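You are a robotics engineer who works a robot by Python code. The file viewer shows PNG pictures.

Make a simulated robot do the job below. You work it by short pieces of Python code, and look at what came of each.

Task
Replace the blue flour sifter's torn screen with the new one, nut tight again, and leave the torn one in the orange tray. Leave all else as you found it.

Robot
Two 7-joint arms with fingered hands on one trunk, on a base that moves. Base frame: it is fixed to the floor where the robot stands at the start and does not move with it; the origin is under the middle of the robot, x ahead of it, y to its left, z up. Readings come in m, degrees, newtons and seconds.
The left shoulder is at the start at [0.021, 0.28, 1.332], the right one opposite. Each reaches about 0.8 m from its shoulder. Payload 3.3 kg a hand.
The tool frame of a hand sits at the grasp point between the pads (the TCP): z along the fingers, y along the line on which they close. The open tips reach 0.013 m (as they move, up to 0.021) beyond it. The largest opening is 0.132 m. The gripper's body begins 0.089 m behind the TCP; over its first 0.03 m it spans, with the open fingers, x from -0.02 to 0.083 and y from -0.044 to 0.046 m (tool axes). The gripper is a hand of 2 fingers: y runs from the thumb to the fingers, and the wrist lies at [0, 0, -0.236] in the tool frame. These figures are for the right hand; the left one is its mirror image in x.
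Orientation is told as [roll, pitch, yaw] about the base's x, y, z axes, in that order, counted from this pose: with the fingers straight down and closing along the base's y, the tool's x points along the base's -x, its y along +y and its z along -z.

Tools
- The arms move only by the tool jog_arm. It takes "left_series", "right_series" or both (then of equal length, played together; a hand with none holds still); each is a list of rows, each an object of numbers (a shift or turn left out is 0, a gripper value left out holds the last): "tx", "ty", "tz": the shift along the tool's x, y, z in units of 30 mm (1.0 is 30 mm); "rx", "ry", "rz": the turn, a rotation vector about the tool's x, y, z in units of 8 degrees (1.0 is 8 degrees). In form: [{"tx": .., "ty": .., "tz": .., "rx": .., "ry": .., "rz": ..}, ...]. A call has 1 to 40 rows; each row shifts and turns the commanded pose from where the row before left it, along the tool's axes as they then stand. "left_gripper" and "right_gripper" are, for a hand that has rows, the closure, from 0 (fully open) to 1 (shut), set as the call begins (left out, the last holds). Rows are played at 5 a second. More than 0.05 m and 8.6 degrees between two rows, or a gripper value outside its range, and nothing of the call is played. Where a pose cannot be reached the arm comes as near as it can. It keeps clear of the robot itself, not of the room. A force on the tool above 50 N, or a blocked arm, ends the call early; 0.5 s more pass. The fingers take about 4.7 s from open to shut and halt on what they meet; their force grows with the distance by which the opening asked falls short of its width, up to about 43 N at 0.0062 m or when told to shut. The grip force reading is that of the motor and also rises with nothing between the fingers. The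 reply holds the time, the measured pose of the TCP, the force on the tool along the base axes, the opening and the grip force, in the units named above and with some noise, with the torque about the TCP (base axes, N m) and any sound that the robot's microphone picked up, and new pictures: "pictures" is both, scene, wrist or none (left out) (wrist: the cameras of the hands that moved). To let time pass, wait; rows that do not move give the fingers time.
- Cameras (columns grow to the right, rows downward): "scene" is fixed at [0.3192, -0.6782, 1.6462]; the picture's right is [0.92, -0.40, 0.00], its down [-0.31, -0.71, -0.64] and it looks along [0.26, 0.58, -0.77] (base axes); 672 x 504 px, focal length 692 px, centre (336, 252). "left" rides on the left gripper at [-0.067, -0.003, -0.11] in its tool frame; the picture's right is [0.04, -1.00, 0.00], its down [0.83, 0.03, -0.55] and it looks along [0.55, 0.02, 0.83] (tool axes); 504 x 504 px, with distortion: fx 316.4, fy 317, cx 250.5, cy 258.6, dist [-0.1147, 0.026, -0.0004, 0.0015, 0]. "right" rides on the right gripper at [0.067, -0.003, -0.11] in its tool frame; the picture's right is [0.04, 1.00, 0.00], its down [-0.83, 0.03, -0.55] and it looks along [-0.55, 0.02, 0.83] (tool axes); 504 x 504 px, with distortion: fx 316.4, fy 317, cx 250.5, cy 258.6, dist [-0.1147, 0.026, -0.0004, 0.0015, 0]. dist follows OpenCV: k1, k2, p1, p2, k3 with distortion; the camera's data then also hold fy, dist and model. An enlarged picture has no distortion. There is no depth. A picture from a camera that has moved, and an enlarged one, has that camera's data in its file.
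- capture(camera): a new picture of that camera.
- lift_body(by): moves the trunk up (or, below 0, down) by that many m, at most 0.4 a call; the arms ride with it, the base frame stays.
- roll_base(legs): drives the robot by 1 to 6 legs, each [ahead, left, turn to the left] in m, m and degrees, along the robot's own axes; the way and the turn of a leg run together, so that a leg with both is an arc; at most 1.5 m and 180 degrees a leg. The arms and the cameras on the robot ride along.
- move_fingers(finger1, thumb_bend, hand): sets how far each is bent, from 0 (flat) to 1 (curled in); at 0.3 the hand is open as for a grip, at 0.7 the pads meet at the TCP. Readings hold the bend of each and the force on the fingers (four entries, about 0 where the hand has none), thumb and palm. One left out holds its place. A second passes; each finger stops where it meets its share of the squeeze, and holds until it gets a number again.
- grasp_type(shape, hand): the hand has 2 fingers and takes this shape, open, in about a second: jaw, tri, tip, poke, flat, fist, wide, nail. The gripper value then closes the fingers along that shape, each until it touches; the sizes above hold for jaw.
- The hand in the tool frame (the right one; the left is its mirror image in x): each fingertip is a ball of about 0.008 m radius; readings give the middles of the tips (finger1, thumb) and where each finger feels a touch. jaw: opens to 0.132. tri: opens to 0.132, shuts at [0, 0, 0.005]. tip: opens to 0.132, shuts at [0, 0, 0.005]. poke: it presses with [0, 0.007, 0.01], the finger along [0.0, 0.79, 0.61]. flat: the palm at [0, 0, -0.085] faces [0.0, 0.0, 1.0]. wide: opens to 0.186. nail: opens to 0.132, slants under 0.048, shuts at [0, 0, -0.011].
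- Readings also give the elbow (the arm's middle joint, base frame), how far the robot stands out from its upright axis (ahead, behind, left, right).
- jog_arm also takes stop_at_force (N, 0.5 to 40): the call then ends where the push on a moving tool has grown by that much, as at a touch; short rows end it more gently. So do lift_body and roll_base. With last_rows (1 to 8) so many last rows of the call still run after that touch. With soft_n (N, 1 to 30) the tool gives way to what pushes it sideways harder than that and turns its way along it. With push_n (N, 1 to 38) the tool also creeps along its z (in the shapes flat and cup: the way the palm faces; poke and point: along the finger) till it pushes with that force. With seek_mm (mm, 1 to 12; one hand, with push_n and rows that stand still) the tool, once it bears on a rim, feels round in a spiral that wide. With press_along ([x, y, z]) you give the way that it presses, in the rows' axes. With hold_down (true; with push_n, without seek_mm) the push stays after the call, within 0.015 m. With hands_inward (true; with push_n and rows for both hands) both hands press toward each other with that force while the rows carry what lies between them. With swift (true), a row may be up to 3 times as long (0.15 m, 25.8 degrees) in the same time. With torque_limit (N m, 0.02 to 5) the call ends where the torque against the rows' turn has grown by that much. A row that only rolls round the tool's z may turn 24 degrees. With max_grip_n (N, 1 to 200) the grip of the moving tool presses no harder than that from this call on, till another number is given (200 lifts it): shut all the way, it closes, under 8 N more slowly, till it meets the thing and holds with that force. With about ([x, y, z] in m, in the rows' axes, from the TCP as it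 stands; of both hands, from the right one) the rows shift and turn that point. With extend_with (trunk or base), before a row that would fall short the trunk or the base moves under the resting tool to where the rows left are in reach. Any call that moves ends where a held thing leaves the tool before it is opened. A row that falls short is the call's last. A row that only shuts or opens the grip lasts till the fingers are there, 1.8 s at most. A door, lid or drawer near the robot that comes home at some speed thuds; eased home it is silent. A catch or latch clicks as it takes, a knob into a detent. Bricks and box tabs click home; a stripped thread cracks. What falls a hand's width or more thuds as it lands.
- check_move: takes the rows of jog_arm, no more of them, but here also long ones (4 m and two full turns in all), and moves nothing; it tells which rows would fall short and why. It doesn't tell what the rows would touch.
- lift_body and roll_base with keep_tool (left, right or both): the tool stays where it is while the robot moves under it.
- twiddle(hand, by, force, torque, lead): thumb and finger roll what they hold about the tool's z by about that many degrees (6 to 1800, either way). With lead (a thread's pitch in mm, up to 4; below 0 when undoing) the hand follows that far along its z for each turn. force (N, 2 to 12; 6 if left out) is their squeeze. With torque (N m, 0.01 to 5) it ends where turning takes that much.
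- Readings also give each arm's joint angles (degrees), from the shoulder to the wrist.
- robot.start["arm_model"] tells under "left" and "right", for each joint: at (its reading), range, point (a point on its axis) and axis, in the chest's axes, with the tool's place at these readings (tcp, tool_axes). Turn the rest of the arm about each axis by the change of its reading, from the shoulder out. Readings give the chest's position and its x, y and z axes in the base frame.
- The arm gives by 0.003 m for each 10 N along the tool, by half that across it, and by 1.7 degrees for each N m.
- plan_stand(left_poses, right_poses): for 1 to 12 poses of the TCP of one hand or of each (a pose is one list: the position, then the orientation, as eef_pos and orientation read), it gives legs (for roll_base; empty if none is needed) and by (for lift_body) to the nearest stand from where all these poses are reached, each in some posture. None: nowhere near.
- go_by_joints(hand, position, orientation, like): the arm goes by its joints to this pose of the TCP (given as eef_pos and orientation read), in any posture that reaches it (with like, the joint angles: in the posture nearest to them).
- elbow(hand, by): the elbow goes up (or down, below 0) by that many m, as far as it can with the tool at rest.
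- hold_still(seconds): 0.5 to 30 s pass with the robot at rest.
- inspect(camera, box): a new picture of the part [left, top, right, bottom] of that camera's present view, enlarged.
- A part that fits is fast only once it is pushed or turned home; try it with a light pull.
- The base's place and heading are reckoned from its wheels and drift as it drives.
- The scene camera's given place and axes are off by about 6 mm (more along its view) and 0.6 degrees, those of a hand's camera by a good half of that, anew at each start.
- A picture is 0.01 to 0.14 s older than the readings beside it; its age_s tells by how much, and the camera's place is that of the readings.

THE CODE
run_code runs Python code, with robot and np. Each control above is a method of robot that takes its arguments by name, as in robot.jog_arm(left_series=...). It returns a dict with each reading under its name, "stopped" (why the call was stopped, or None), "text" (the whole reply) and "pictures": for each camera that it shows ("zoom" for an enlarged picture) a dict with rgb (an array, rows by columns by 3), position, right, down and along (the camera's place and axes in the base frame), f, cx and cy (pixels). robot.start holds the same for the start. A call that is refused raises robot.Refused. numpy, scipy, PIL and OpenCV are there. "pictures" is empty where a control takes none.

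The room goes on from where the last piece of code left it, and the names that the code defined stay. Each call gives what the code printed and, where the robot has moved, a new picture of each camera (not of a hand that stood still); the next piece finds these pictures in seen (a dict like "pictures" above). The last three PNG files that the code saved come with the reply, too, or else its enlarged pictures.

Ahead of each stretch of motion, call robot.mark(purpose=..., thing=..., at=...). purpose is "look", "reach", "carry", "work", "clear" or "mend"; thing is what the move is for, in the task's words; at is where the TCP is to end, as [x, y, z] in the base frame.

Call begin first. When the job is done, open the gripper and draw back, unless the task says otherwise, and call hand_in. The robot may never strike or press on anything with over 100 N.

Request:
begin()

```text
The code runs in /workdir/runs/start0.
t: 0.0
left_eef_pos: [0.3466, -0.0092, 1.087]
left_orientation: [0.2, 0.1, 0.0]
left_force: [-0.1, 0.3, 0.5]
left_wrist_torque: [-0.02, -0.02, 0.01]
left_gripper_width: 0.1321
left_gripper_force: 0.1
left_shape: jaw
left_bend: [0.3, 0.3]
left_finger forces: [0.1, 0.0, 0.1, 0.1, 0.1, 0.0]
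left_fingertips: [[-0.0004, 0.0747, 0.0053], [0.0001, -0.0754, 0.0055]]
left_joint angles: [109.1, -12.5, -100.3, 79.6, -79.2, 20.6, -87.7]
left_elbow: [0.2868, 0.1889, 1.4152]
right_eef_pos: [0.2726, -0.2155, 1.1732]
right_orientation: [0.0, 0.1, -0.1]
right_force: [-0.6, 0.3, 0.6]
right_wrist_torque: [0.03, -0.02, 0.01]
right_gripper_width: 0.1319
right_gripper_force: 0.1
right_shape: jaw
right_bend: [0.3, 0.3]
right_finger forces: [0.0, 0.0, 0.0, 0.1, 0.1, 0.0]
right_fingertips: [[0.0006, 0.0738, 0.0053], [0.0001, -0.0737, 0.0043]]
right_joint angles: [125.5, 34.5, -92.0, 134.1, -82.1, 33.3, 101.5]
right_elbow: [0.2296, -0.425, 1.479]
trunk travel left (down, up): [-0.613, 0.148]
robot x, y, heading: [0.0006, -0.0018, -0.1]
stands out: [0.438, 0.28, 0.34, 0.482]
chest position: [0.0056, -0.0024, 1.3304]
chest axes: [[1.0, 0.0, -0.0074], [0.0, 1.0, 0.0014], [0.0074, -0.0014, 1.0]]
at 0 s; pictures: scene, right, left
```

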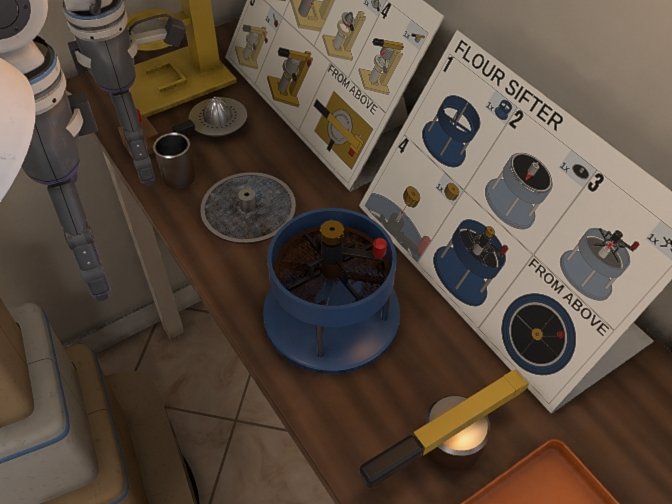

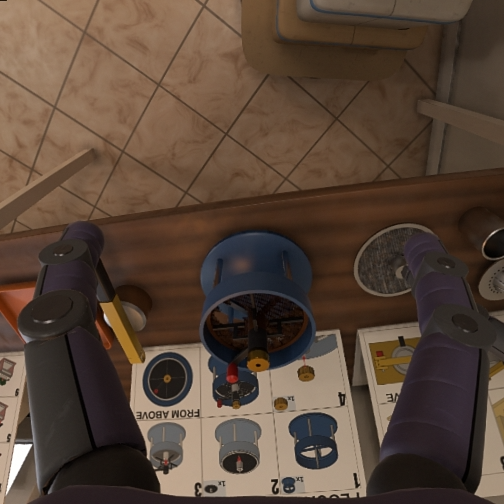

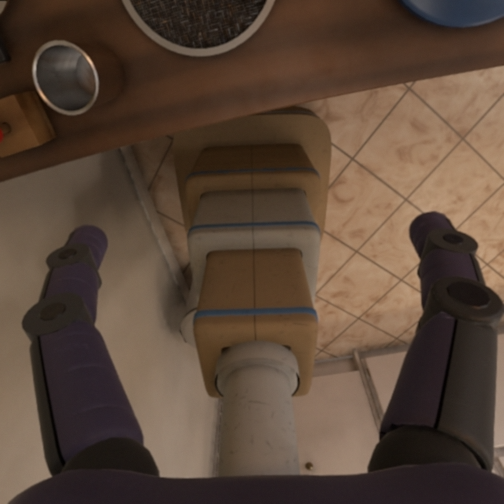

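```python
from PIL import Image
import cv2
print(robot.start.keys())
for k,v in robot.start['pictures'].items():
    print(k,{kk:(vv if kk!='rgb' else vv.shape) for kk,vv in v.items()})
def insp(cam,box,name):
    r=robot.inspect(camera=cam,box=box)
    p=r['pictures']['zoom']
    Image.fromarray(p['rgb']).save(name)
    return p
z1=insp('scene',[410,40,590,240],'a.png')
z2=insp('scene',[360,150,540,330],'b.png')
z3=insp('scene',[250,195,420,385],'c.png')
print({kk:(vv if kk!='rgb' else vv.shape) for kk,vv in z3.items()})
print(robot.start['arm_model'])
```

```text
dict_keys(['stopped', 'text', 't', 'left_eef_pos', 'left_orientation', 'left_force', 'left_wrist_torque', 'left_gripper_width', 'left_gripper_force', 'left_shape', 'left_bend', 'left_finger forces', 'left_fingertips', 'left_joint angles', 'left_elbow', 'right_eef_pos', 'right_orientation', 'right_force', 'right_wrist_torque', 'right_gripper_width', 'right_gripper_force', 'right_shape', 'right_bend', 'right_finger forces', 'right_fingertips', 'right_joint angles', 'right_elbow', 'trunk travel left (down, up)', 'robot x, y, heading', 'stands out', 'chest position', 'chest axes', 'pictures', 'arm_model'])
scene {'position': array([ 0.3192, -0.6782,  1.6462]), 'right': array([ 0.9153, -0.4028,  0.    ]), 'down': array([-0.3107, -0.7062, -0.6362]), 'along': array([ 0.2563,  0.5823, -0.7715]), 'f': 692.4, 'cx': 336.0, 'cy': 252.0, 'age_s': 0.032, 'rgb': (504, 672, 3)}
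right {'position': array([ 0.2059, -0.2193,  1.2834]), 'right': array([-0.0403,  0.9992,  0.0014]), 'down': array([0.8329, 0.0329, 0.5525]), 'along': array([ 0.5521,  0.0234, -0.8335]), 'f': 316.4, 'cx': 250.5, 'cy': 258.6, 'fy': 317.0, 'dist': array([-0.1147,  0.026 , -0.0004,  0.0015,  0.    ]), 'model': 'radial', 'age_s': 0.042, 'rgb': (504, 504, 3)}
left {'position': array([ 0.4131, -0.0107,  1.1984]), 'right': array([-0.0394, -0.9993, -0.0023]), 'down': array([-0.8315,  0.0315,  0.5547]), 'along': array([-0.5541,  0.0238, -0.8321]), 'f': 316.4, 'cx': 250.5, 'cy': 258.6, 'fy': 317.0, 'dist': array([-0.1147,  0.026 , -0.0004,  0.0015,  0.    ]), 'model': 'radial', 'age_s': 0.039, 'rgb': (504, 504, 3)}
{'position': array([ 0.3192, -0.6782,  1.6462]), 'right': array([ 0.9153, -0.4028,  0.    ]), 'down': array([-0.3107, -0.7062, -0.6362]), 'along': array([ 0.2563,  0.5823, -0.7715]), 'f': 1836.6, 'cx': 338.7, 'cy': 151.2, 'age_s': 0.032, 'rgb': (504, 672, 3)}
{'left': {'at': [109.12, -12.47, -100.26, 79.55, -79.18, 20.63, -87.67], 'range': [[-66.0, 170.0], [-23.0, 147.0], [-147.0, 147.0], [2.0, 144.0], [-84.0, 84.0], [-115.0, 115.0], [-172.0, 172.0]], 'point': [[0.0154, 0.216, 0.0006], [0.0154, 0.2821, 0.0006], [0.0959, 0.2633, 0.0288], [0.2797, 0.1921, 0.088], [0.3116, -0.0039, 0.0637], [0.3371, -0.0049, -0.0023], [0.3376, -0.005, -0.0573]], 'axis': [[0.0, -1.0, 0.0014], [-0.3308, 0.0013, 0.9437], [-0.9214, 0.2155, -0.3233], [0.3618, 0.1726, -0.9161], [-0.9318, 0.0376, -0.3609], [0.0406, 0.9992, -0.0006], [-0.0092, 0.001, 1.0]], 'slides': [False, False, False, False, False, False, False], 'tcp': [0.3393, -0.0052, -0.2387], 'tool_axes': [[-1.0, -0.0001, -0.0092], [-0.0001, 1.0, -0.001], [0.0092, -0.001, -1.0]]}, 'right': {'at': [125.5, 34.53, -91.96, 134.1, -82.09, 33.25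, 101.48], 'range': [[-66.0, 170.0], [-23.0, 147.0], [-147.0, 147.0], [2.0, 144.0], [-84.0, 84.0], [-115.0, 115.0], [-172.0, 172.0]], 'point': [[0.0154, -0.2123, 0.0012], [0.0154, -0.2784, 0.0013], [0.0738, -0.3278, 0.0434], [0.2238, -0.4199, 0.1501], [0.2229, -0.22, 0.1424], [0.2615, -0.2125, 0.0835], [0.262, -0.2126, 0.0285]], 'axis': [[0.0, -1.0, 0.0014], [0.5836, -0.0011, -0.8121], [0.669, -0.5662, 0.4815], [-0.5674, 0.0294, 0.8229], [0.8145, 0.1668, 0.5557], [-0.1978, 0.9802, -0.0042], [0.0095, -0.0024, -1.0]], 'slides': [False, False, False, False, False, False, False], 'tcp': [0.2638, -0.213, -0.1528], 'tool_axes': [[-1.0, 0.0011, -0.0095], [0.0011, 1.0, -0.0024], [0.0095, -0.0024, -1.0]]}}
at 0 s; pictures: a.png, b.png, c.png
```

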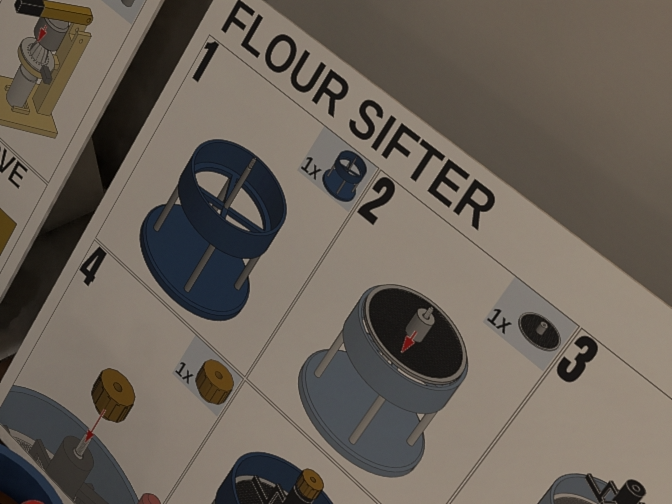

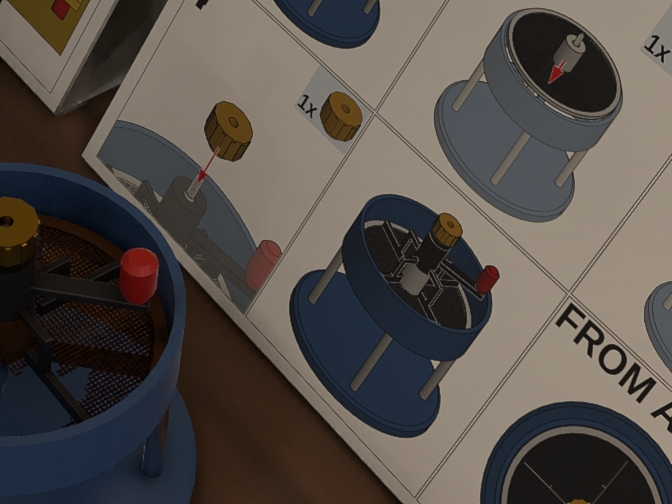

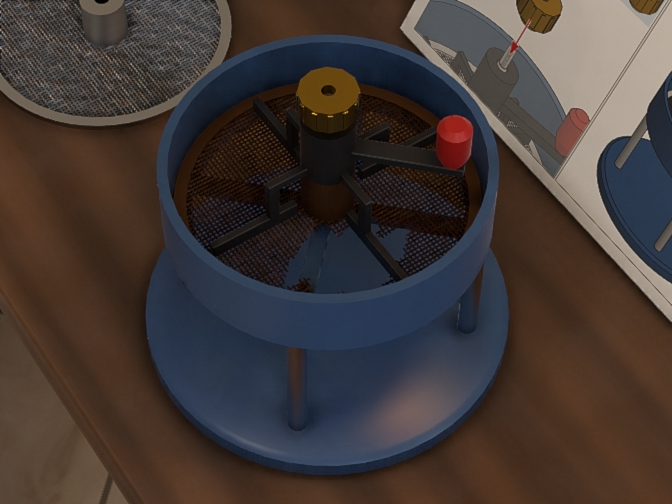

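```python
z1=insp('scene',[552,190,672,310],'a.png')
z2=insp('scene',[490,270,600,390],'b.png')
z3=insp('scene',[190,160,310,250],'c.png')
```

```text
at 0 s; pictures: a.png, b.png, c.png
```

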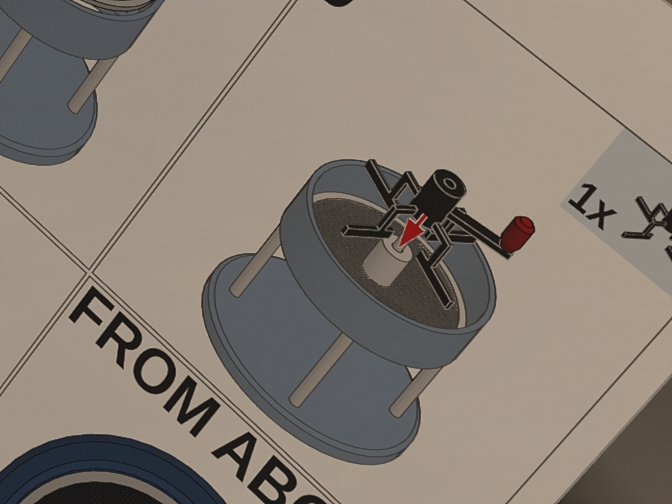

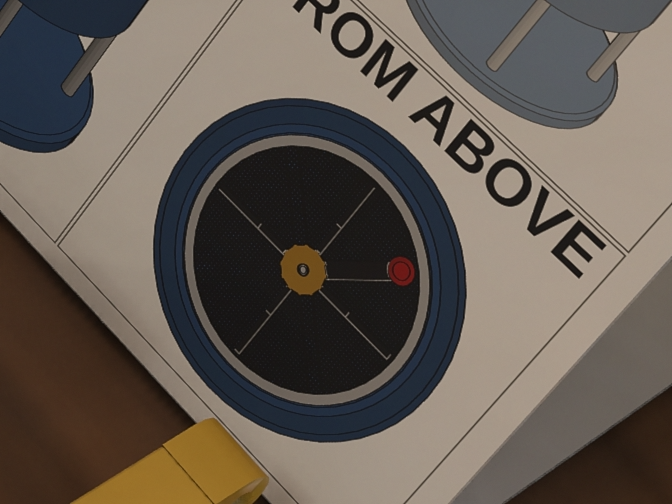

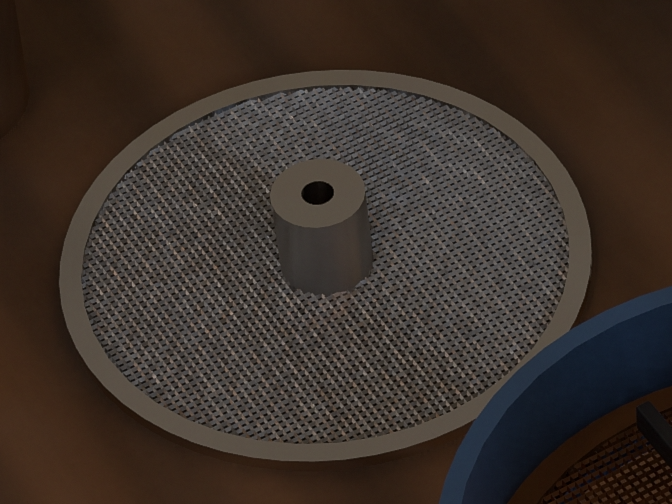

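```python
z1=insp('right',[185,225,335,385],'a.png')
z2=insp('right',[0,200,200,400],'b.png')
z3=insp('right',[330,170,504,344],'c.png')
for z in (z1,z2,z3): print({kk:(vv if kk!='rgb' else vv.shape) for kk,vv in z.items()})
```

```text
{'position': array([ 0.2059, -0.2193,  1.2834]), 'right': array([-0.0403,  0.9992,  0.0014]), 'down': array([0.8329, 0.0329, 0.5525]), 'along': array([ 0.5521,  0.0234, -0.8335]), 'f': 976.1, 'cx': 222.0, 'cy': 104.3, 'age_s': 0.042, 'rgb': (504, 504, 3)}
{'position': array([ 0.2059, -0.2193,  1.2834]), 'right': array([-0.0403,  0.9992,  0.0014]), 'down': array([0.8329, 0.0329, 0.5525]), 'along': array([ 0.5521,  0.0234, -0.8335]), 'f': 706.9, 'cx': 617.4, 'cy': 148.6, 'age_s': 0.042, 'rgb': (504, 504, 3)}
{'position': array([ 0.2059, -0.2193,  1.2834]), 'right': array([-0.0403,  0.9992,  0.0014]), 'down': array([0.8329, 0.0329, 0.5525]), 'along': array([ 0.5521,  0.0234, -0.8335]), 'f': 823.7, 'cx': -208.4, 'cy': 256.1, 'age_s': 0.042, 'rgb': (504, 504, 3)}
at 0 s; pictures: a.png, b.png, c.png
```

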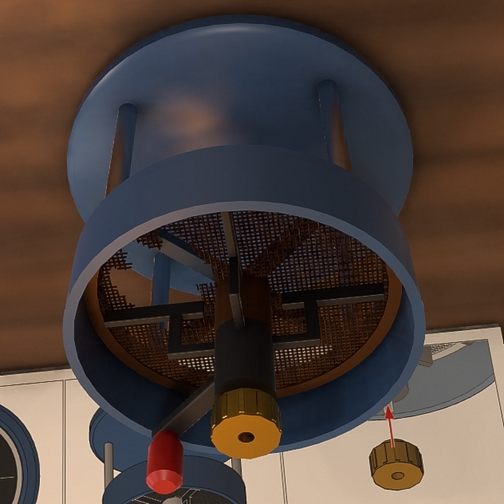

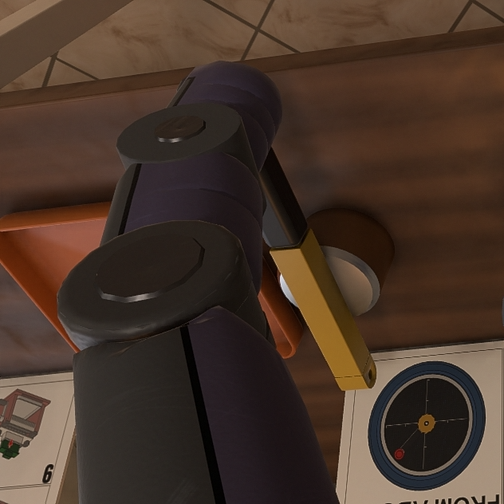

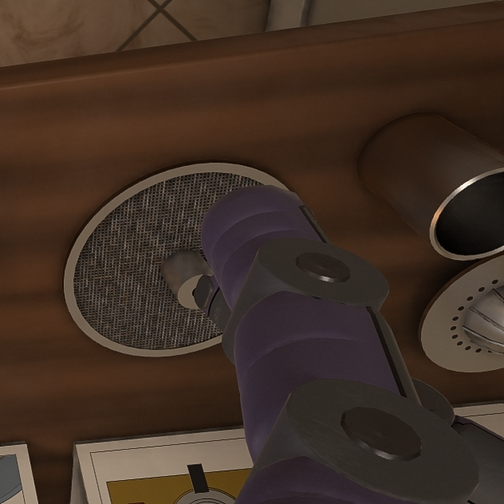

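```python
from scipy.spatial.transform import Rotation as Rot
from scipy.optimize import least_squares
np.set_printoptions(precision=4,suppress=True,linewidth=160)
def ray(p,u,v):
    if 'dist' in p and p.get('dist') is not None:
        K=np.array([[p['f'],0,p['cx']],[0,p.get('fy',p['f']),p['cy']],[0,0,1]])
        xy=cv2.undistortPointsIter(np.array([[[u,v]]],float),K,np.array(p['dist']),None,None,(3,100,1e-10))[0,0]
    else:
        xy=[(u-p['cx'])/p['f'],(v-p['cy'])/p.get('fy',p['f'])]
    d=xy[0]*np.array(p['right'])+xy[1]*np.array(p['down'])+np.array(p['along'])
    return np.array(p['position']),d/np.linalg.norm(d)
def proj(p,X):
    X=np.atleast_2d(X)-np.array(p['position'])
    c=np.stack([X@p['right'],X@p['down'],X@p['along']],1)
    K=np.array([[p['f'],0,p['cx']],[0,p.get('fy',p['f']),p['cy']],[0,0,1]])
    d=np.array(p['dist']) if p.get('dist') is not None else np.zeros(5)
    return cv2.projectPoints(c,np.zeros(3),np.zeros(3),K,d)[0][:,0]
def tri(*obs):
    A=np.zeros((3,3));b=np.zeros(3);rs=[]
    for p,u,v in obs:
        o,d=ray(p,u,v);M=np.eye(3)-np.outer(d,d);A+=M;b+=M@o;rs.append((o,M))
    X=np.linalg.solve(A,b)
    return X,[float(np.linalg.norm(M@(X-o))) for o,M in rs]
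def onz(p,u,v,z):
    o,d=ray(p,u,v);return o+d*(z-o[2])/d[2]
S1=insp('scene',[295,205,407,289],'a.png')
R1=insp('right',[215,295,300,385],'b.png')
L1=insp('left',[100,0,300,200],'c.png')
S0=robot.start['pictures']['scene'];R0=robot.start['pictures']['right'];L0=robot.start['pictures']['left']
for z in (S1,R1,L1): print({kk:(vv if kk!='rgb' else vv.shape) for kk,vv in z.items()})
```

```text
{'position': array([ 0.3192, -0.6782,  1.6462]), 'right': array([ 0.9153, -0.4028,  0.    ]), 'down': array([-0.3107, -0.7062, -0.6362]), 'along': array([ 0.2563,  0.5823, -0.7715]), 'f': 4154.2, 'cx': 246.0, 'cy': 282.0, 'age_s': 0.032, 'rgb': (504, 672, 3)}
{'position': array([ 0.2059, -0.2193,  1.2834]), 'right': array([-0.0403,  0.9992,  0.0014]), 'down': array([0.8329, 0.0329, 0.5525]), 'along': array([ 0.5521,  0.0234, -0.8335]), 'f': 1723.3, 'cx': 213.5, 'cy': -198.0, 'age_s': 0.042, 'rgb': (504, 504, 3)}
{'position': array([ 0.4131, -0.0107,  1.1984]), 'right': array([-0.0394, -0.9993, -0.0023]), 'down': array([-0.8315,  0.0315,  0.5547]), 'along': array([-0.5541,  0.0238, -0.8321]), 'f': 705.1, 'cx': 378.7, 'cy': 635.1, 'age_s': 0.039, 'rgb': (504, 504, 3)}
at 0 s; pictures: a.png, b.png, c.png
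```

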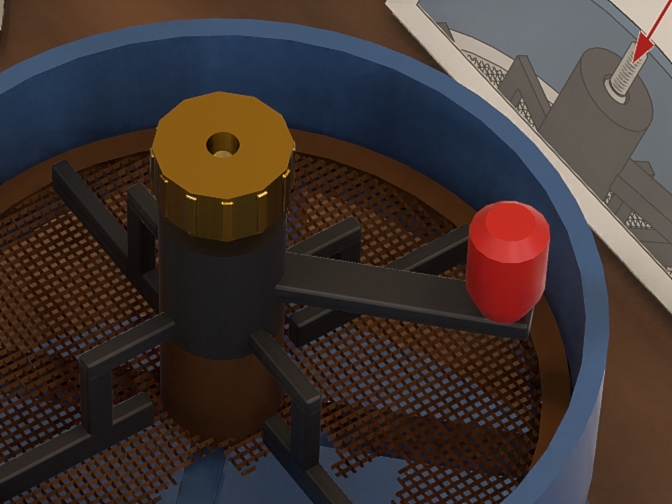

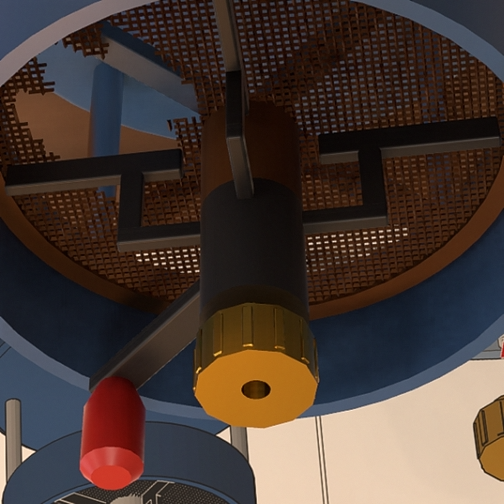

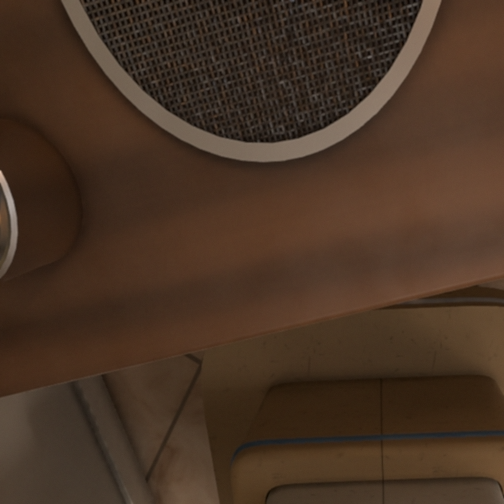

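```python
nut,e=tri((S1,222.5,145),(R1,255.5,389.5));print('nut top',nut,e)
knob,e=tri((S1,511,222),(R1,111.5,474));print('knob top',knob,e)
S2=insp('scene',[190,160,310,250],'a.png')
R2=insp('right',[345,210,445,310],'b.png')
S3=insp('scene',[140,110,260,200],'c.png')
for z in (S2,R2,S3): print({kk:(vv if kk!='rgb' else vv.shape) for kk,vv in z.items()})
print(np.linalg.norm(nut-S1['position']),np.linalg.norm(nut-R1['position']))
```

```text
nut top [ 0.5265 -0.1937  1.0409] [0.005120167808405452, 0.005120167808405594]
knob top [ 0.5733 -0.2257  1.0301] [0.00515624588485782, 0.005156245884857753]
{'position': array([ 0.3192, -0.6782,  1.6462]), 'right': array([ 0.9153, -0.4028,  0.    ]), 'down': array([-0.3107, -0.7062, -0.6362]), 'along': array([ 0.2563,  0.5823, -0.7715]), 'f': 3877.2, 'cx': 817.6, 'cy': 515.2, 'age_s': 0.032, 'rgb': (504, 672, 3)}
{'position': array([ 0.2059, -0.2193,  1.2834]), 'right': array([-0.0403,  0.9992,  0.0014]), 'down': array([0.8329, 0.0329, 0.5525]), 'along': array([ 0.5521,  0.0234, -0.8335]), 'f': 1478.8, 'cx': -445.6, 'cy': 244.7, 'age_s': 0.042, 'rgb': (504, 504, 3)}
{'position': array([ 0.3192, -0.6782,  1.6462]), 'right': array([ 0.9153, -0.4028,  0.    ]), 'down': array([-0.3107, -0.7062, -0.6362]), 'along': array([ 0.2563,  0.5823, -0.7715]), 'f': 3877.2, 'cx': 1097.6, 'cy': 795.2, 'age_s': 0.032, 'rgb': (504, 672, 3)}
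0.8025525584222319 0.4027986514990203
at 0 s; pictures: a.png, b.png, c.png
```

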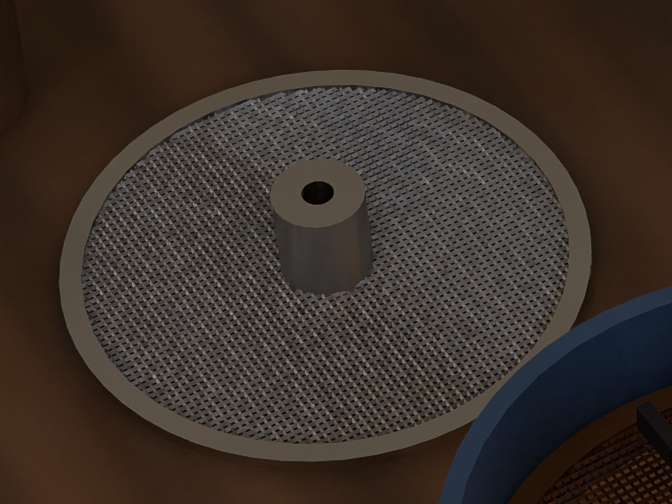

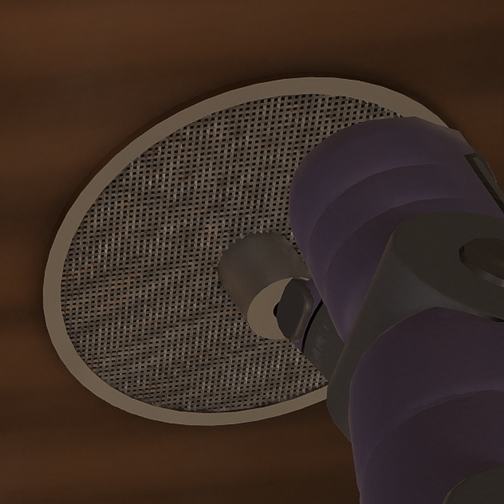

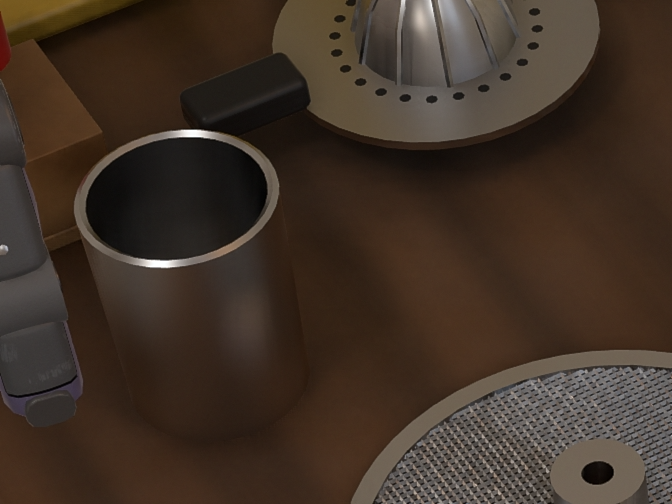

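```python
hub,e=tri((S2,317.5,192.5),(R2,286,308));print('new hub top',hub,e)
cup,e=tri((S3,177,199),(L0,66,77));print('cup top',cup,e)
def fitcirc(obs,x0):
    # obs: list of (p,[(u,v)...]); horizontal circle cx,cy,z,r
    def res(x):
        o=[]
        for p,pts in obs:
            for u,v in pts:
                X=onz(p,u,v,x[2]);o.append(np.hypot(X[0]-x[0],X[1]-x[1])-x[3])
        return o
    s=least_squares(res,x0);return s.x,np.abs(s.fun).max()
def fitcircz(p,pts,z):
    P=np.array([onz(p,u,v,z) for u,v in pts])[:,:2]
    A=np.c_[2*P,np.ones(len(P))];s=np.linalg.lstsq(A,(P**2).sum(1),rcond=None)[0]
    r=np.sqrt(s[2]+s[0]**2+s[1]**2)
    return np.array([s[0],s[1],z,r]),np.abs(np.linalg.norm(P-s[:2],axis=1)-r).max()
sp=[(60,278),(340,70),(591,250),(310,460),(150,416),(150,132),(500,110)]
rp=[(43,295),(310,77),(210,424),(430,105),(100,388),(120,157)]
lp=[(61,0),(262,162),(441,0),(150,119),(380,106)]
for z in (0.88,0.89,0.90,0.91):
    print(z,fitcircz(S2,sp,z),fitcircz(R2,rp,z),fitcircz(L1,lp,z))
def topview(p,z,name,x0=0.3,x1=0.9,y0=-0.8,y1=0.3,s=900):
    ys=np.arange(y1,y0,-1/s);xs=np.arange(x1,x0,-1/s)
    Y,X=np.meshgrid(ys,xs);P=np.stack([X.ravel(),Y.ravel(),np.full(X.size,z)],1)
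    uv=proj(p,P).reshape(X.shape+(2,)).astype(np.float32)
    im=cv2.remap(p['rgb'],uv[...,0],uv[...,1],cv2.INTER_LINEAR)
    im=np.clip(im*1.6,0,255).astype(np.uint8)
    for x in np.arange(np.ceil(x0*10)/10,x1,0.1):
        r=int((x1-x)*s);cv2.line(im,(0,r),(im.shape[1],r),(0,255,0),1);cv2.putText(im,'%.1f'%x,(2,r-2),0,0.4,(255,255,255))
    for y in np.arange(np.ceil(y0*10)/10,y1,0.1):
        c=int((y1-y)*s);cv2.line(im,(c,0),(c,im.shape[0]),(0,255,0),1);cv2.putText(im,'%.1f'%y,(c+2,12),0,0.4,(255,255,255))
    Image.fromarray(im).save(name)
topview(S0,0.89,'a.png');topview(R0,0.89,'b.png')
```

```text
new hub top [0.4871 0.0395 0.8922] [0.007526282017000537, 0.007526282017000262]
cup top [0.4085 0.1159 0.9655] [0.0017646693579152924, 0.001764669357915351]
0.88 (array([0.4887, 0.0369, 0.88  , 0.0717]), np.float64(0.0007572835108763942)) (array([0.4712, 0.0253, 0.88  , 0.069 ]), np.float64(0.0016483134579844544)) (array([0.4844, 0.0308, 0.88  , 0.0684]), np.float64(0.00043275453250386786))
0.89 (array([0.4865, 0.0276, 0.89  , 0.0707]), np.float64(0.0007473998837457391)) (array([0.4646, 0.0192, 0.89  , 0.0673]), np.float64(0.0016074529359709072)) (array([0.4821, 0.0295, 0.89  , 0.0662]), np.float64(0.00041916299567958115))
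0.9 (array([0.4843, 0.0182, 0.9   , 0.0698]), np.float64(0.0007375162566126137)) (array([0.4581, 0.0132, 0.9   , 0.0656]), np.float64(0.0015665924139565274)) (array([0.4799, 0.0282, 0.9   , 0.0641]), np.float64(0.0004055714588543369))
0.91 (array([0.4821, 0.0089, 0.91  , 0.0689]), np.float64(0.0007276326294793911)) (array([0.4515, 0.0071, 0.91  , 0.0639]), np.float64(0.0015257318919486423)) (array([0.4776, 0.0269, 0.91  , 0.0619]), np.float64(0.0003919799220304457))
at 0 s; pictures: a.png, b.png
```

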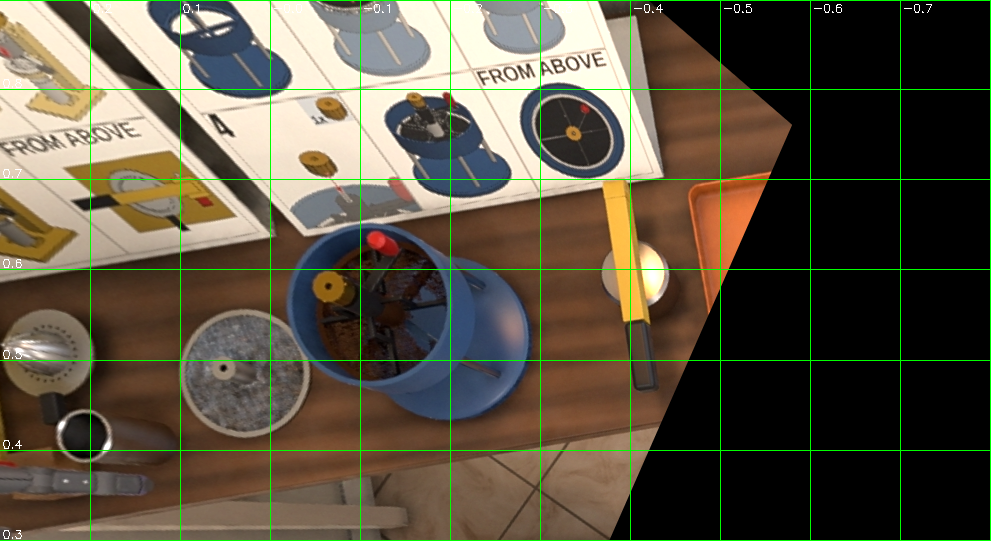

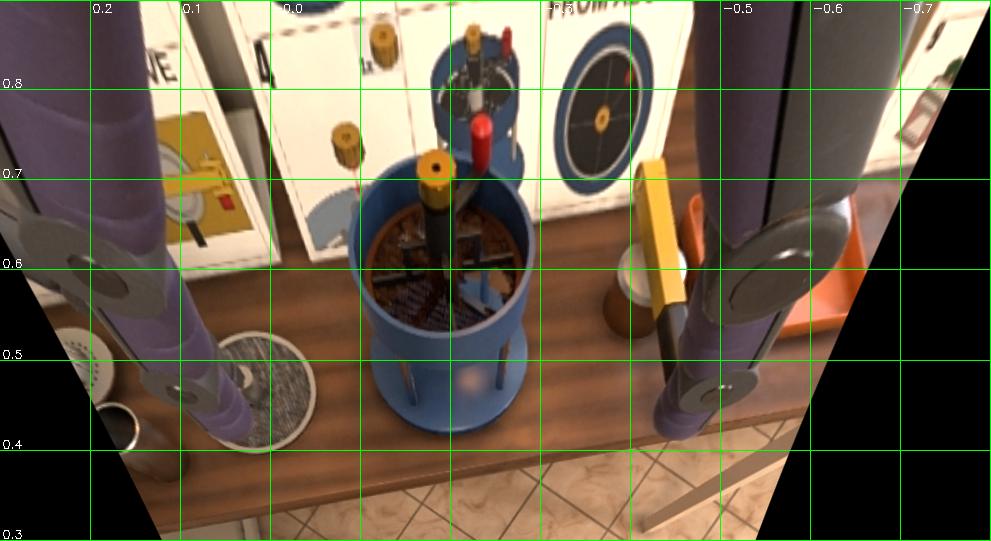

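```python
import time
t=time.time()
Ra=insp('right',[200,0,504,230],'a.png')
Sa=insp('scene',[0,130,400,504],'b.png')
Sb=insp('scene',[340,330,672,504],'c.png')
print(time.time()-t)
r=robot.plan_stand(right_poses=[[0.526,-0.195,1.03,0,0,0],[0.526,-0.195,1.10,0,0,0],[0.62,-0.56,0.9,0,0,0],[0.485,0.03,0.89,0,0,0]]);print(r['text'])
r=robot.plan_stand(right_poses=[[0.526,-0.195,1.03,0,0,0],[0.526,-0.195,1.10,0,0,0],[0.62,-0.56,0.9,0,0,0]],left_poses=[[0.526,-0.195,1.01,0,0,0],[0.526,-0.195,1.10,0,0,0],[0.485,0.03,0.89,0,0,0]]);print(r['text'])
```

```text
3.011049747467041
legs: [[0.225, 0.0, 0.0], [0.0, 0.0, 15.0]]
by: -0.2
legs: None
by: None
at 0 s; pictures: scene, a.png, b.png, c.png
```

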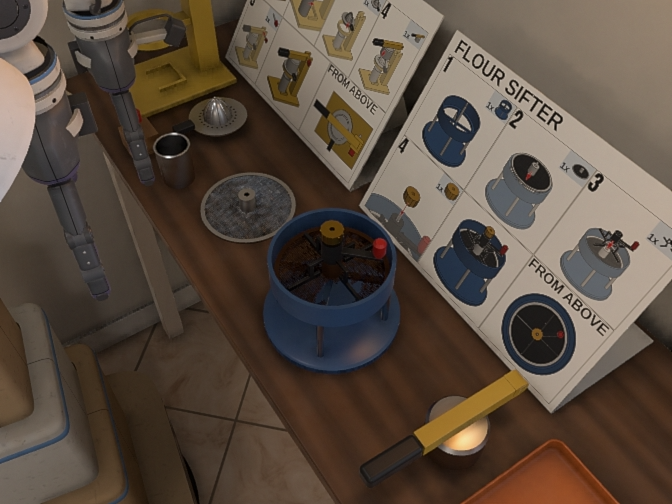

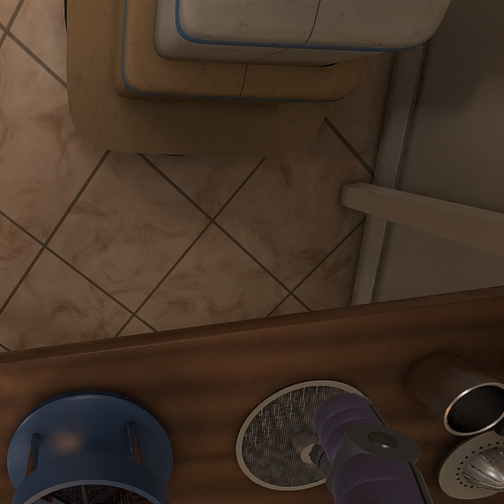

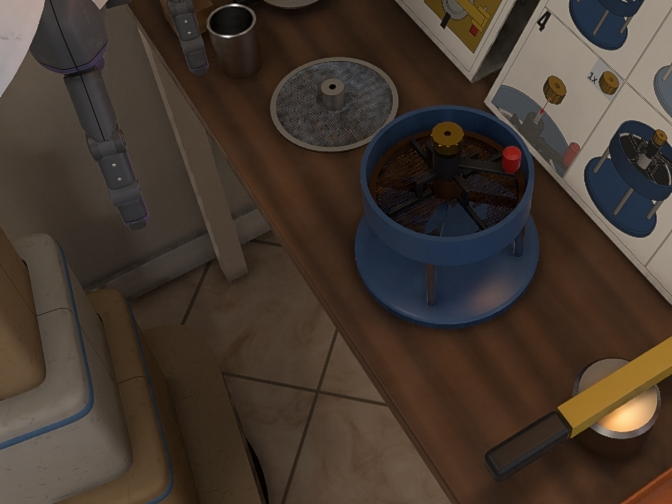

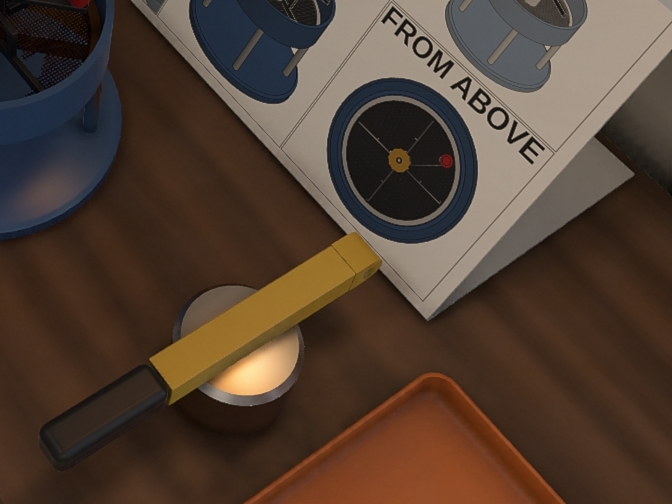

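```python
def zoomat(cam,u,v,h=42):
    W,H=(672,504) if cam=='scene' else (504,504)
    w=h*4/3 if cam=='scene' else h
    u=min(max(u,w),W-w);v=min(max(v,h),H-h)
    return robot.inspect(camera=cam,box=[int(round(u-w)),int(round(v-h)),int(round(u+w)),int(round(v+h))])['pictures']['zoom']
def crop_tile(z,c,half=110,scale=1.5,label=''):
    c=np.round(c).astype(int)
    im=np.clip(z['rgb']*1.5,0,255).astype(np.uint8)
    M=np.array([[scale,0,(half-c[0])*scale],[0,scale,(half-c[1])*scale]],float)
    n=int(2*half*scale)
    t=cv2.warpAffine(im,M,(n,n),flags=cv2.INTER_CUBIC)
    for x in range(int(np.ceil((c[0]-half)/50)*50),c[0]+half,50):
        X=int((x-c[0]+half)*scale);cv2.line(t,(X,0),(X,8),(0,255,0));cv2.putText(t,str(x),(X-12,20),0,0.38,(0,255,0))
        for y in range(int(np.ceil((c[1]-half)/50)*50),c[1]+half,50):
            Y=int((y-c[1]+half)*scale);cv2.drawMarker(t,(X,Y),(0,255,0),0,5,1)
    for y in range(int(np.ceil((c[1]-half)/50)*50),c[1]+half,50):
        Y=int((y-c[1]+half)*scale);cv2.line(t,(0,Y),(8,Y),(0,255,0));cv2.putText(t,str(y),(10,Y+4),0,0.38,(0,255,0))
    cv2.putText(t,label,(5,n-6),0,0.45,(255,255,0))
    return t
feat={'mancorner':((360,207),(341,331)),'abovenut':((537,334),(167,379)),'nut4':((412,193),(306,375)),'tile':((235,421),(332,102)),'legfoot':((176,336),(420,108)),'leverend':((520,380),(139,360))}
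Z={}
tiles=[]
for k,(s,r_) in feat.items():
    row=[]
    for cam,P,uv in (('scene',S0,s),('right',R0,r_)):
        z=zoomat(cam,*uv);Z[k,cam]=z
        o,d=ray(P,*uv);c=proj(z,o+d)[0]
        row.append(crop_tile(z,c,label=k+' '+cam))
    tiles.append(np.vstack(row))
Image.fromarray(np.hstack(tiles[:3])).save('a.png');Image.fromarray(np.hstack(tiles[3:])).save('b.png')
```

```text
at 0 s; pictures: a.png, b.png
```

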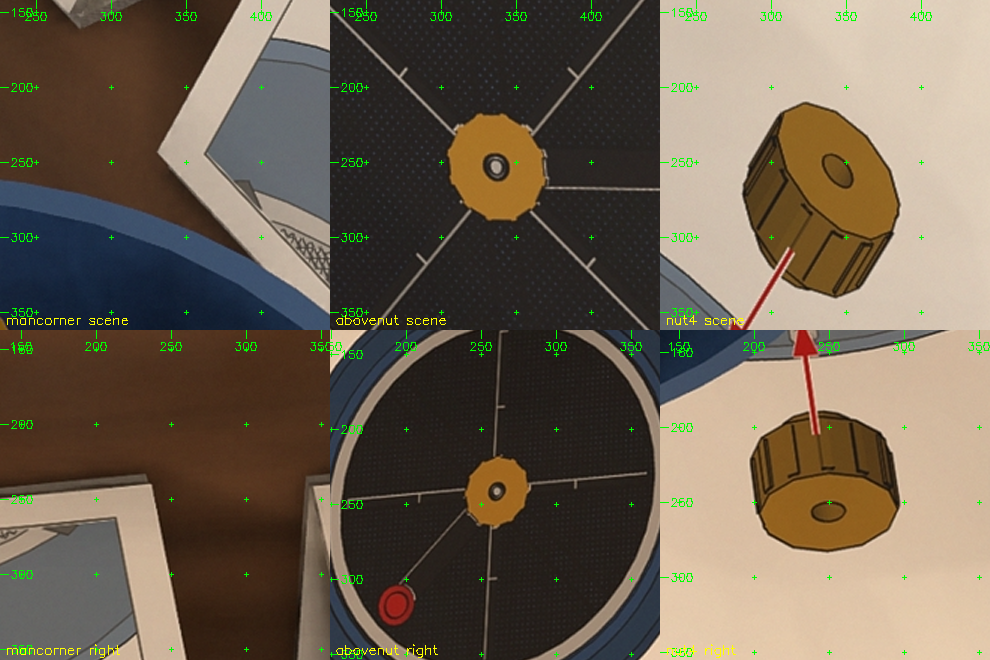

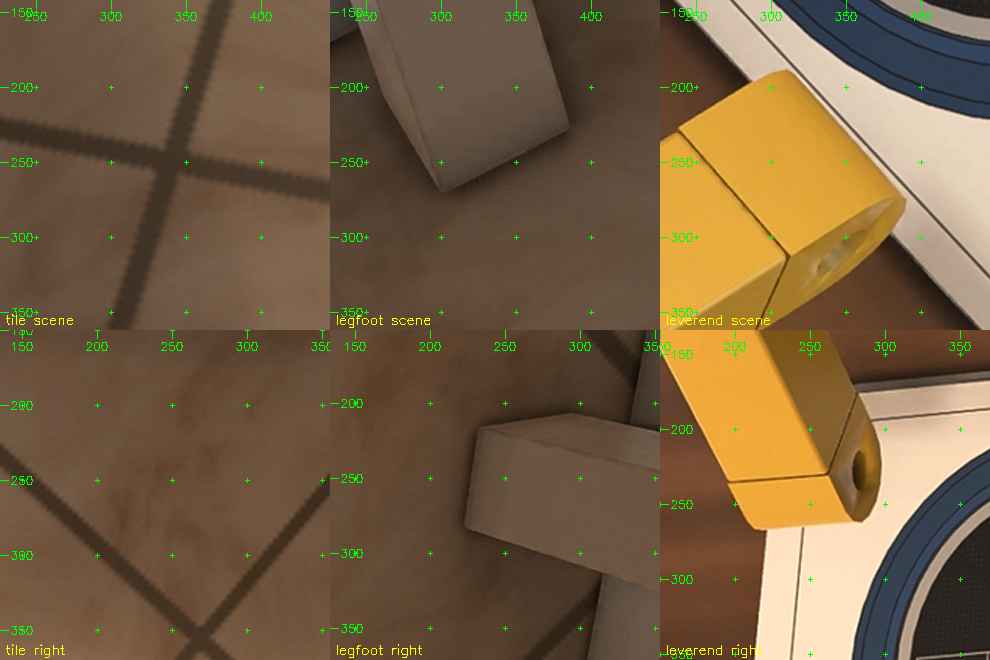

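```python
PTS={ # name: list of (cam,pic,u,v)
'nut':[('scene',S1,222.5,145),('right',R1,255.5,389.5)],
'knob':[('scene',S1,511,222),('right',R1,111.5,474)],
'cup':[('scene',S3,177,199),('left',L0,66,77)],
}
def add(k,zk,s,r_): PTS[k]=[('scene',Z[zk,'scene'],*s),('right',Z[zk,'right'],*r_)]
add('mancorner','mancorner',(362.7,244.7),(213.3,262))
add('abovenut','abovenut',(336.7,253.3),(260.7,241.3))
add('nut4','nut4',(344.3,256),(249.7,256.3))
add('tile','tile',(343.3,249.3),(268.7,354.7))
add('leg1','legfoot',(302,270),(233.3,216))
add('leg2','legfoot',(385.3,226.7),(223.3,282.7))
add('lev1','leverend',(239.3,229.3),(262,230))
add('lev2','leverend',(311.3,313.3),(195.3,235.3))
ZFIX={'tile':0,'leg1':0,'leg2':0}
Sr=insp('scene',[250,195,420,385],'a.png');Rr=insp('right',[185,225,335,385],'b.png')
CIRC={'newrim':([('scene',S2,sp),('right',R2,rp[:3]),('left',L1,lp)],[0.485,0.035,0.875,0.07]),
'ring':([('scene',Sr,[(157,172),(328,35),(498,172),(328,303)]),('right',Rr,[(63,330),(244,201),(426,325)])],[0.526,-0.195,1.0,0.077])}
COR={'scene':np.zeros(6),'right':np.zeros(6),'left':np.zeros(6)}
def cor(p,cam,c=None):
    c=COR[cam] if c is None else c
    R=np.stack([p['right'],p['down'],p['along']],1)
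    R=Rot.from_matrix(R).as_matrix()
    R2_=R@Rot.from_rotvec(c[3:]).as_matrix()
    q=dict(p);q['position']=np.array(p['position'])+R@c[:3];q['right'],q['down'],q['along']=R2_.T
    return q
PRI={'scene':np.array([.004,.004,.008,.007,.007,.007]),'right':np.array([.002,.002,.004,.004,.004,.004]),'left':np.array([.002,.002,.004,.004,.004,.004])}
def bundle(verbose=True):
    cams=['scene','right','left'];names=list(PTS);cn=list(CIRC)
    x0=np.concatenate([COR[c] for c in cams]+[tri(*[(cor(p,c),u,v) for c,p,u,v in PTS[n]])[0] for n in names]+[CIRC[n][1] for n in cn])
    def res(x):
        C={c:x[6*i:6*i+6] for i,c in enumerate(cams)};o=[C[c]/PRI[c] for c in cams]
        for i,n in enumerate(names):
            X=x[18+3*i:21+3*i]
            for c,p,u,v in PTS[n]:
                sg=max(1.2,p['f']*0.0008)
                o.append((proj(cor(p,c,C[c]),X)[0]-[u,v])/sg)
            if n in ZFIX:o.append([(X[2]-ZFIX[n])/0.003])
        b=18+3*len(names)
        for i,n in enumerate(cn):
            k=x[b+4*i:b+4*i+4]
            for c,p,pts in CIRC[n][0]:
                q=cor(p,c,C[c])
                o.append([(np.linalg.norm(onz(q,u,v,k[2])[:2]-k[:2])-k[3])/0.0007 for u,v in pts])
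        return np.concatenate(o)
    s=least_squares(res,x0,x_scale=0.005,loss='soft_l1',f_scale=2)
    sd=np.sqrt(np.diag(np.linalg.inv(s.jac.T@s.jac)));x=s.x
    out={}
    for i,c in enumerate(cams):
        COR[c]=x[6*i:6*i+6]
        if verbose:print(c,x[6*i:6*i+6],sd[6*i:6*i+6])
    for i,n in enumerate(names):
        out[n]=x[18+3*i:21+3*i]
        if verbose:print(n,out[n],sd[18+3*i:21+3*i])
    b=18+3*len(names)
    for i,n in enumerate(cn):
        out[n]=x[b+4*i:b+4*i+4]
        if verbose:print(n,out[n],sd[b+4*i:b+4*i+4])
    print('max res',np.abs(s.fun).max(),'cost',s.cost)
    return out
W=bundle()
```

```text
scene [ 0.0001  0.0011 -0.0022 -0.0129  0.0021 -0.0059] [0.003  0.0026 0.0053 0.0028 0.0029 0.004 ]
right [-0.0007  0.0004  0.0018 -0.0007 -0.0005  0.0047] [0.0017 0.0017 0.0028 0.003  0.003  0.0036]
left [-0.001   0.0005  0.0011  0.0002 -0.0001 -0.0022] [0.0018 0.0018 0.003  0.0038 0.0039 0.004 ]
nut [ 0.5273 -0.1982  1.0353] [0.0025 0.0018 0.0028]
knob [ 0.5745 -0.2304  1.0244] [0.0027 0.002  0.0028]
cup [0.4077 0.1384 0.9258] [0.0023 0.0044 0.0053]
mancorner [ 0.6496 -0.0405  0.8658] [0.0032 0.0023 0.0035]
abovenut [ 0.7351 -0.3606  0.9131] [0.0035 0.0028 0.0032]
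nut4 [ 0.6969 -0.0988  0.9291] [0.0033 0.0022 0.0033]
tile [0.4007 0.1234 0.0002] [0.0042 0.0045 0.0029]
leg1 [ 0.3109  0.4273 -0.0001] [0.0043 0.0054 0.0029]
leg2 [0.3532 0.4347 0.0002] [0.0044 0.0054 0.0029]
lev1 [ 0.6599 -0.399   0.925 ] [0.0032 0.0028 0.0031]
lev2 [ 0.6627 -0.4201  0.9253] [0.0032 0.0029 0.0031]
newrim [0.4878 0.035  0.8592 0.0725] [0.0024 0.0022 0.0034 0.0006]
ring [ 0.5273 -0.1977  0.9853  0.0784] [0.0024 0.0019 0.0029 0.0006]
max res 1.847196859626324 cost 7.315075112623827
at 0 s; pictures: a.png, b.png
```

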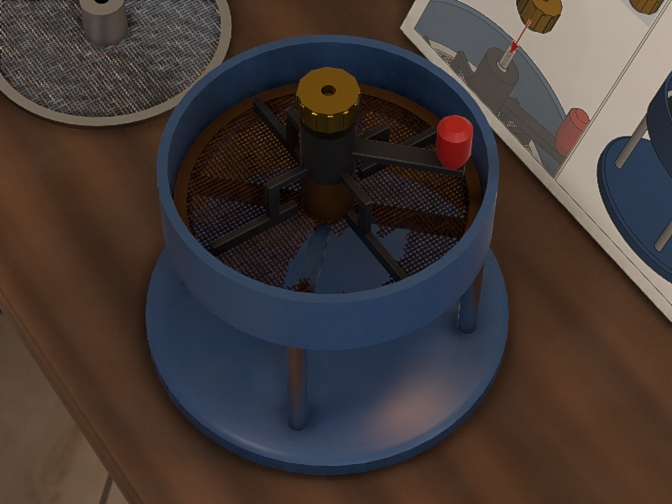

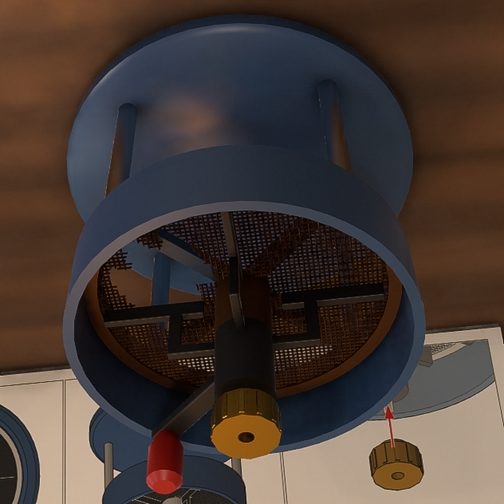

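```python
sc=lambda p:cor(p,'scene');rc=lambda p:cor(p,'right');lc=lambda p:cor(p,'left')
topview(sc(S0),0.856,'a.png',x0=0.25,x1=0.85,y0=-0.8,y1=0.4);topview(rc(R0),0.856,'b.png',x0=0.25,x1=0.85,y0=-0.8,y1=0.4)
ax=W['nut'][:2]
def circ_pts(c,z,r,n=72):
    a=np.linspace(0,2*np.pi,n);return np.stack([c[0]+r*np.cos(a),c[1]+r*np.sin(a),np.full(n,z)],1)
def overlay(p,curves,name=None,gain=1.6,scale=1):
    im=np.clip(p['rgb']*gain,0,255).astype(np.uint8).copy()
    if scale!=1: im=cv2.resize(im,None,fx=scale,fy=scale,interpolation=cv2.INTER_CUBIC)
    for C in curves:
        uv=(proj(p,C)+0.5)*scale-0.5
        for q in uv:
            if np.all(np.abs(q)<1e4): cv2.circle(im,(int(round(q[0]*16)),int(round(q[1]*16))),10,(0,255,0),-1,cv2.LINE_AA,4)
    if name:Image.fromarray(im).save(name)
    return im
def zon(p,u,v,c,r,near=True):
    o,d=ray(p,u,v);e=o[:2]-c;a=d[:2]@d[:2];b=2*e@d[:2];cc=e@e-r*r
    D=max(b*b-4*a*cc,0);t=(-b-(1 if near else -1)*np.sqrt(D))/(2*a);return (o+t*d)[2]
def rad(p,u,v,c):
    o,d=ray(p,u,v);n=np.array([-d[1],d[0]]);n/=np.linalg.norm(n);return (o[:2]-c)@n
s1=sc(S1);r1=rc(R1)
print('nut r',rad(s1,151,150,ax),rad(s1,295,150,ax),rad(r1,194,380,ax),rad(r1,319,375,ax))
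print('nut hole r',rad(s1,206,145,ax),rad(s1,239,145,ax))
print('hub r',rad(s1,159,290,ax),rad(s1,285,300,ax),rad(r1,200,260,ax),rad(r1,305,260,ax))
print('nut bottom z',zon(s1,222,239,ax,0.0135),zon(r1,254,303,ax,0.0135))
print('agit hub bottom',zon(s1,222,357,ax,0.012),zon(r1,255,179,ax,0.012))
print('screen hub bottom',zon(s1,222,438,ax,0.012),zon(r1,252,100,ax,0.012))
s2=sc(S2);c2=W['newrim'][:2]
print('new hub r',rad(s2,271,195,c2),rad(s2,365,190,c2),'hole',rad(s2,301,193,c2),rad(s2,334,192,c2),'top',zon(s2,319,227,c2,0.012),'bottom',zon(s2,328,294,c2,0.012))
for nm,a,b in [('arm+y tip top',(62,166),(496,134)),('arm-y bend top',(308,401),(118,247)),('arm-x bend top',(84,361),(236,134))]:
    X,e=tri((s1,*a),(r1,*b));d=X[:2]-ax;print(nm,X,e,np.linalg.norm(d),np.degrees(np.arctan2(d[1],d[0])))
d=W['knob'][:2]-ax;print('knob',np.linalg.norm(d),np.degrees(np.arctan2(d[1],d[0])),rad(s1,468,235,W['knob'][:2]),rad(s1,550,235,W['knob'][:2]),'crank top z',zon(s1,503,323,W['knob'][:2],0.005))
overlay(s1,[circ_pts(ax,z,r) for z,r in [(1.0353,.0135),(1.0193,.0135),(0.985,.012),(0.959,.012),(0.9853,0.0784),(0.959,.0725)]],'c.png')
sb=sc(Sb);print('tray corner',onz(sb,435,372,0.876))
ra=rc(Ra)
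for nm,uv,z in [('wall',(350,303),0),('wall',(392,45),0),('base front',(150,155),0.25),('base right',(70,100),0.25)]: print(nm,onz(ra,*uv,z))
print('right leg',onz(rc(R0),93,155,0))
```

```text
nut r 0.013876967872514244 -0.014092803987303283 -0.013689166793584551 0.014276305266977513
nut hole r 0.003192754158949696 -0.0032099019666305202
hub r 0.012800315533995497 -0.01274544272061069 -0.012452498698917736 0.01273713309661575
nut bottom z 1.0230687155839835 1.0225186825053898
agit hub bottom 0.9836727046419756 0.9832484268868087
screen hub bottom 0.9562712880872807 0.9556573098737914
new hub r 0.01255374615614313 -0.012597167208657003 hole 0.004537987991298379 -0.004264536078062248 top 0.8841045483968251 bottom 0.8573178246971418
arm+y tip top [ 0.5167 -0.1355  0.9653] [0.0007194044682642421, 0.0007194044682642105] 0.06353839858356462 99.63095216319374
arm-y bend top [ 0.5318 -0.2307  0.9907] [0.00025639343389769034, 0.0002563934338976674] 0.032882641511719095 -82.09632050721432
arm-x bend top [ 0.495  -0.2031  0.989 ] [0.00019261395381768267, 0.0001926139538176467] 0.032709154792404896 -171.26206839240513
knob 0.0571037891945197 -34.3812170623455 0.008092777152899784 -0.007816324342706116 crank top z 0.9997806054056632
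tray corner [ 0.6937 -0.4745  0.876 ]
wall [0.5981 0.5463 0.    ]
wall [0.0462 0.439  0.    ]
base front [ 0.2538 -0.0843  0.25  ]
base right [ 0.1742 -0.238   0.25  ]
right leg [ 0.5676 -0.8543  0.    ]
at 0 s; pictures: a.png, b.png, c.png
```

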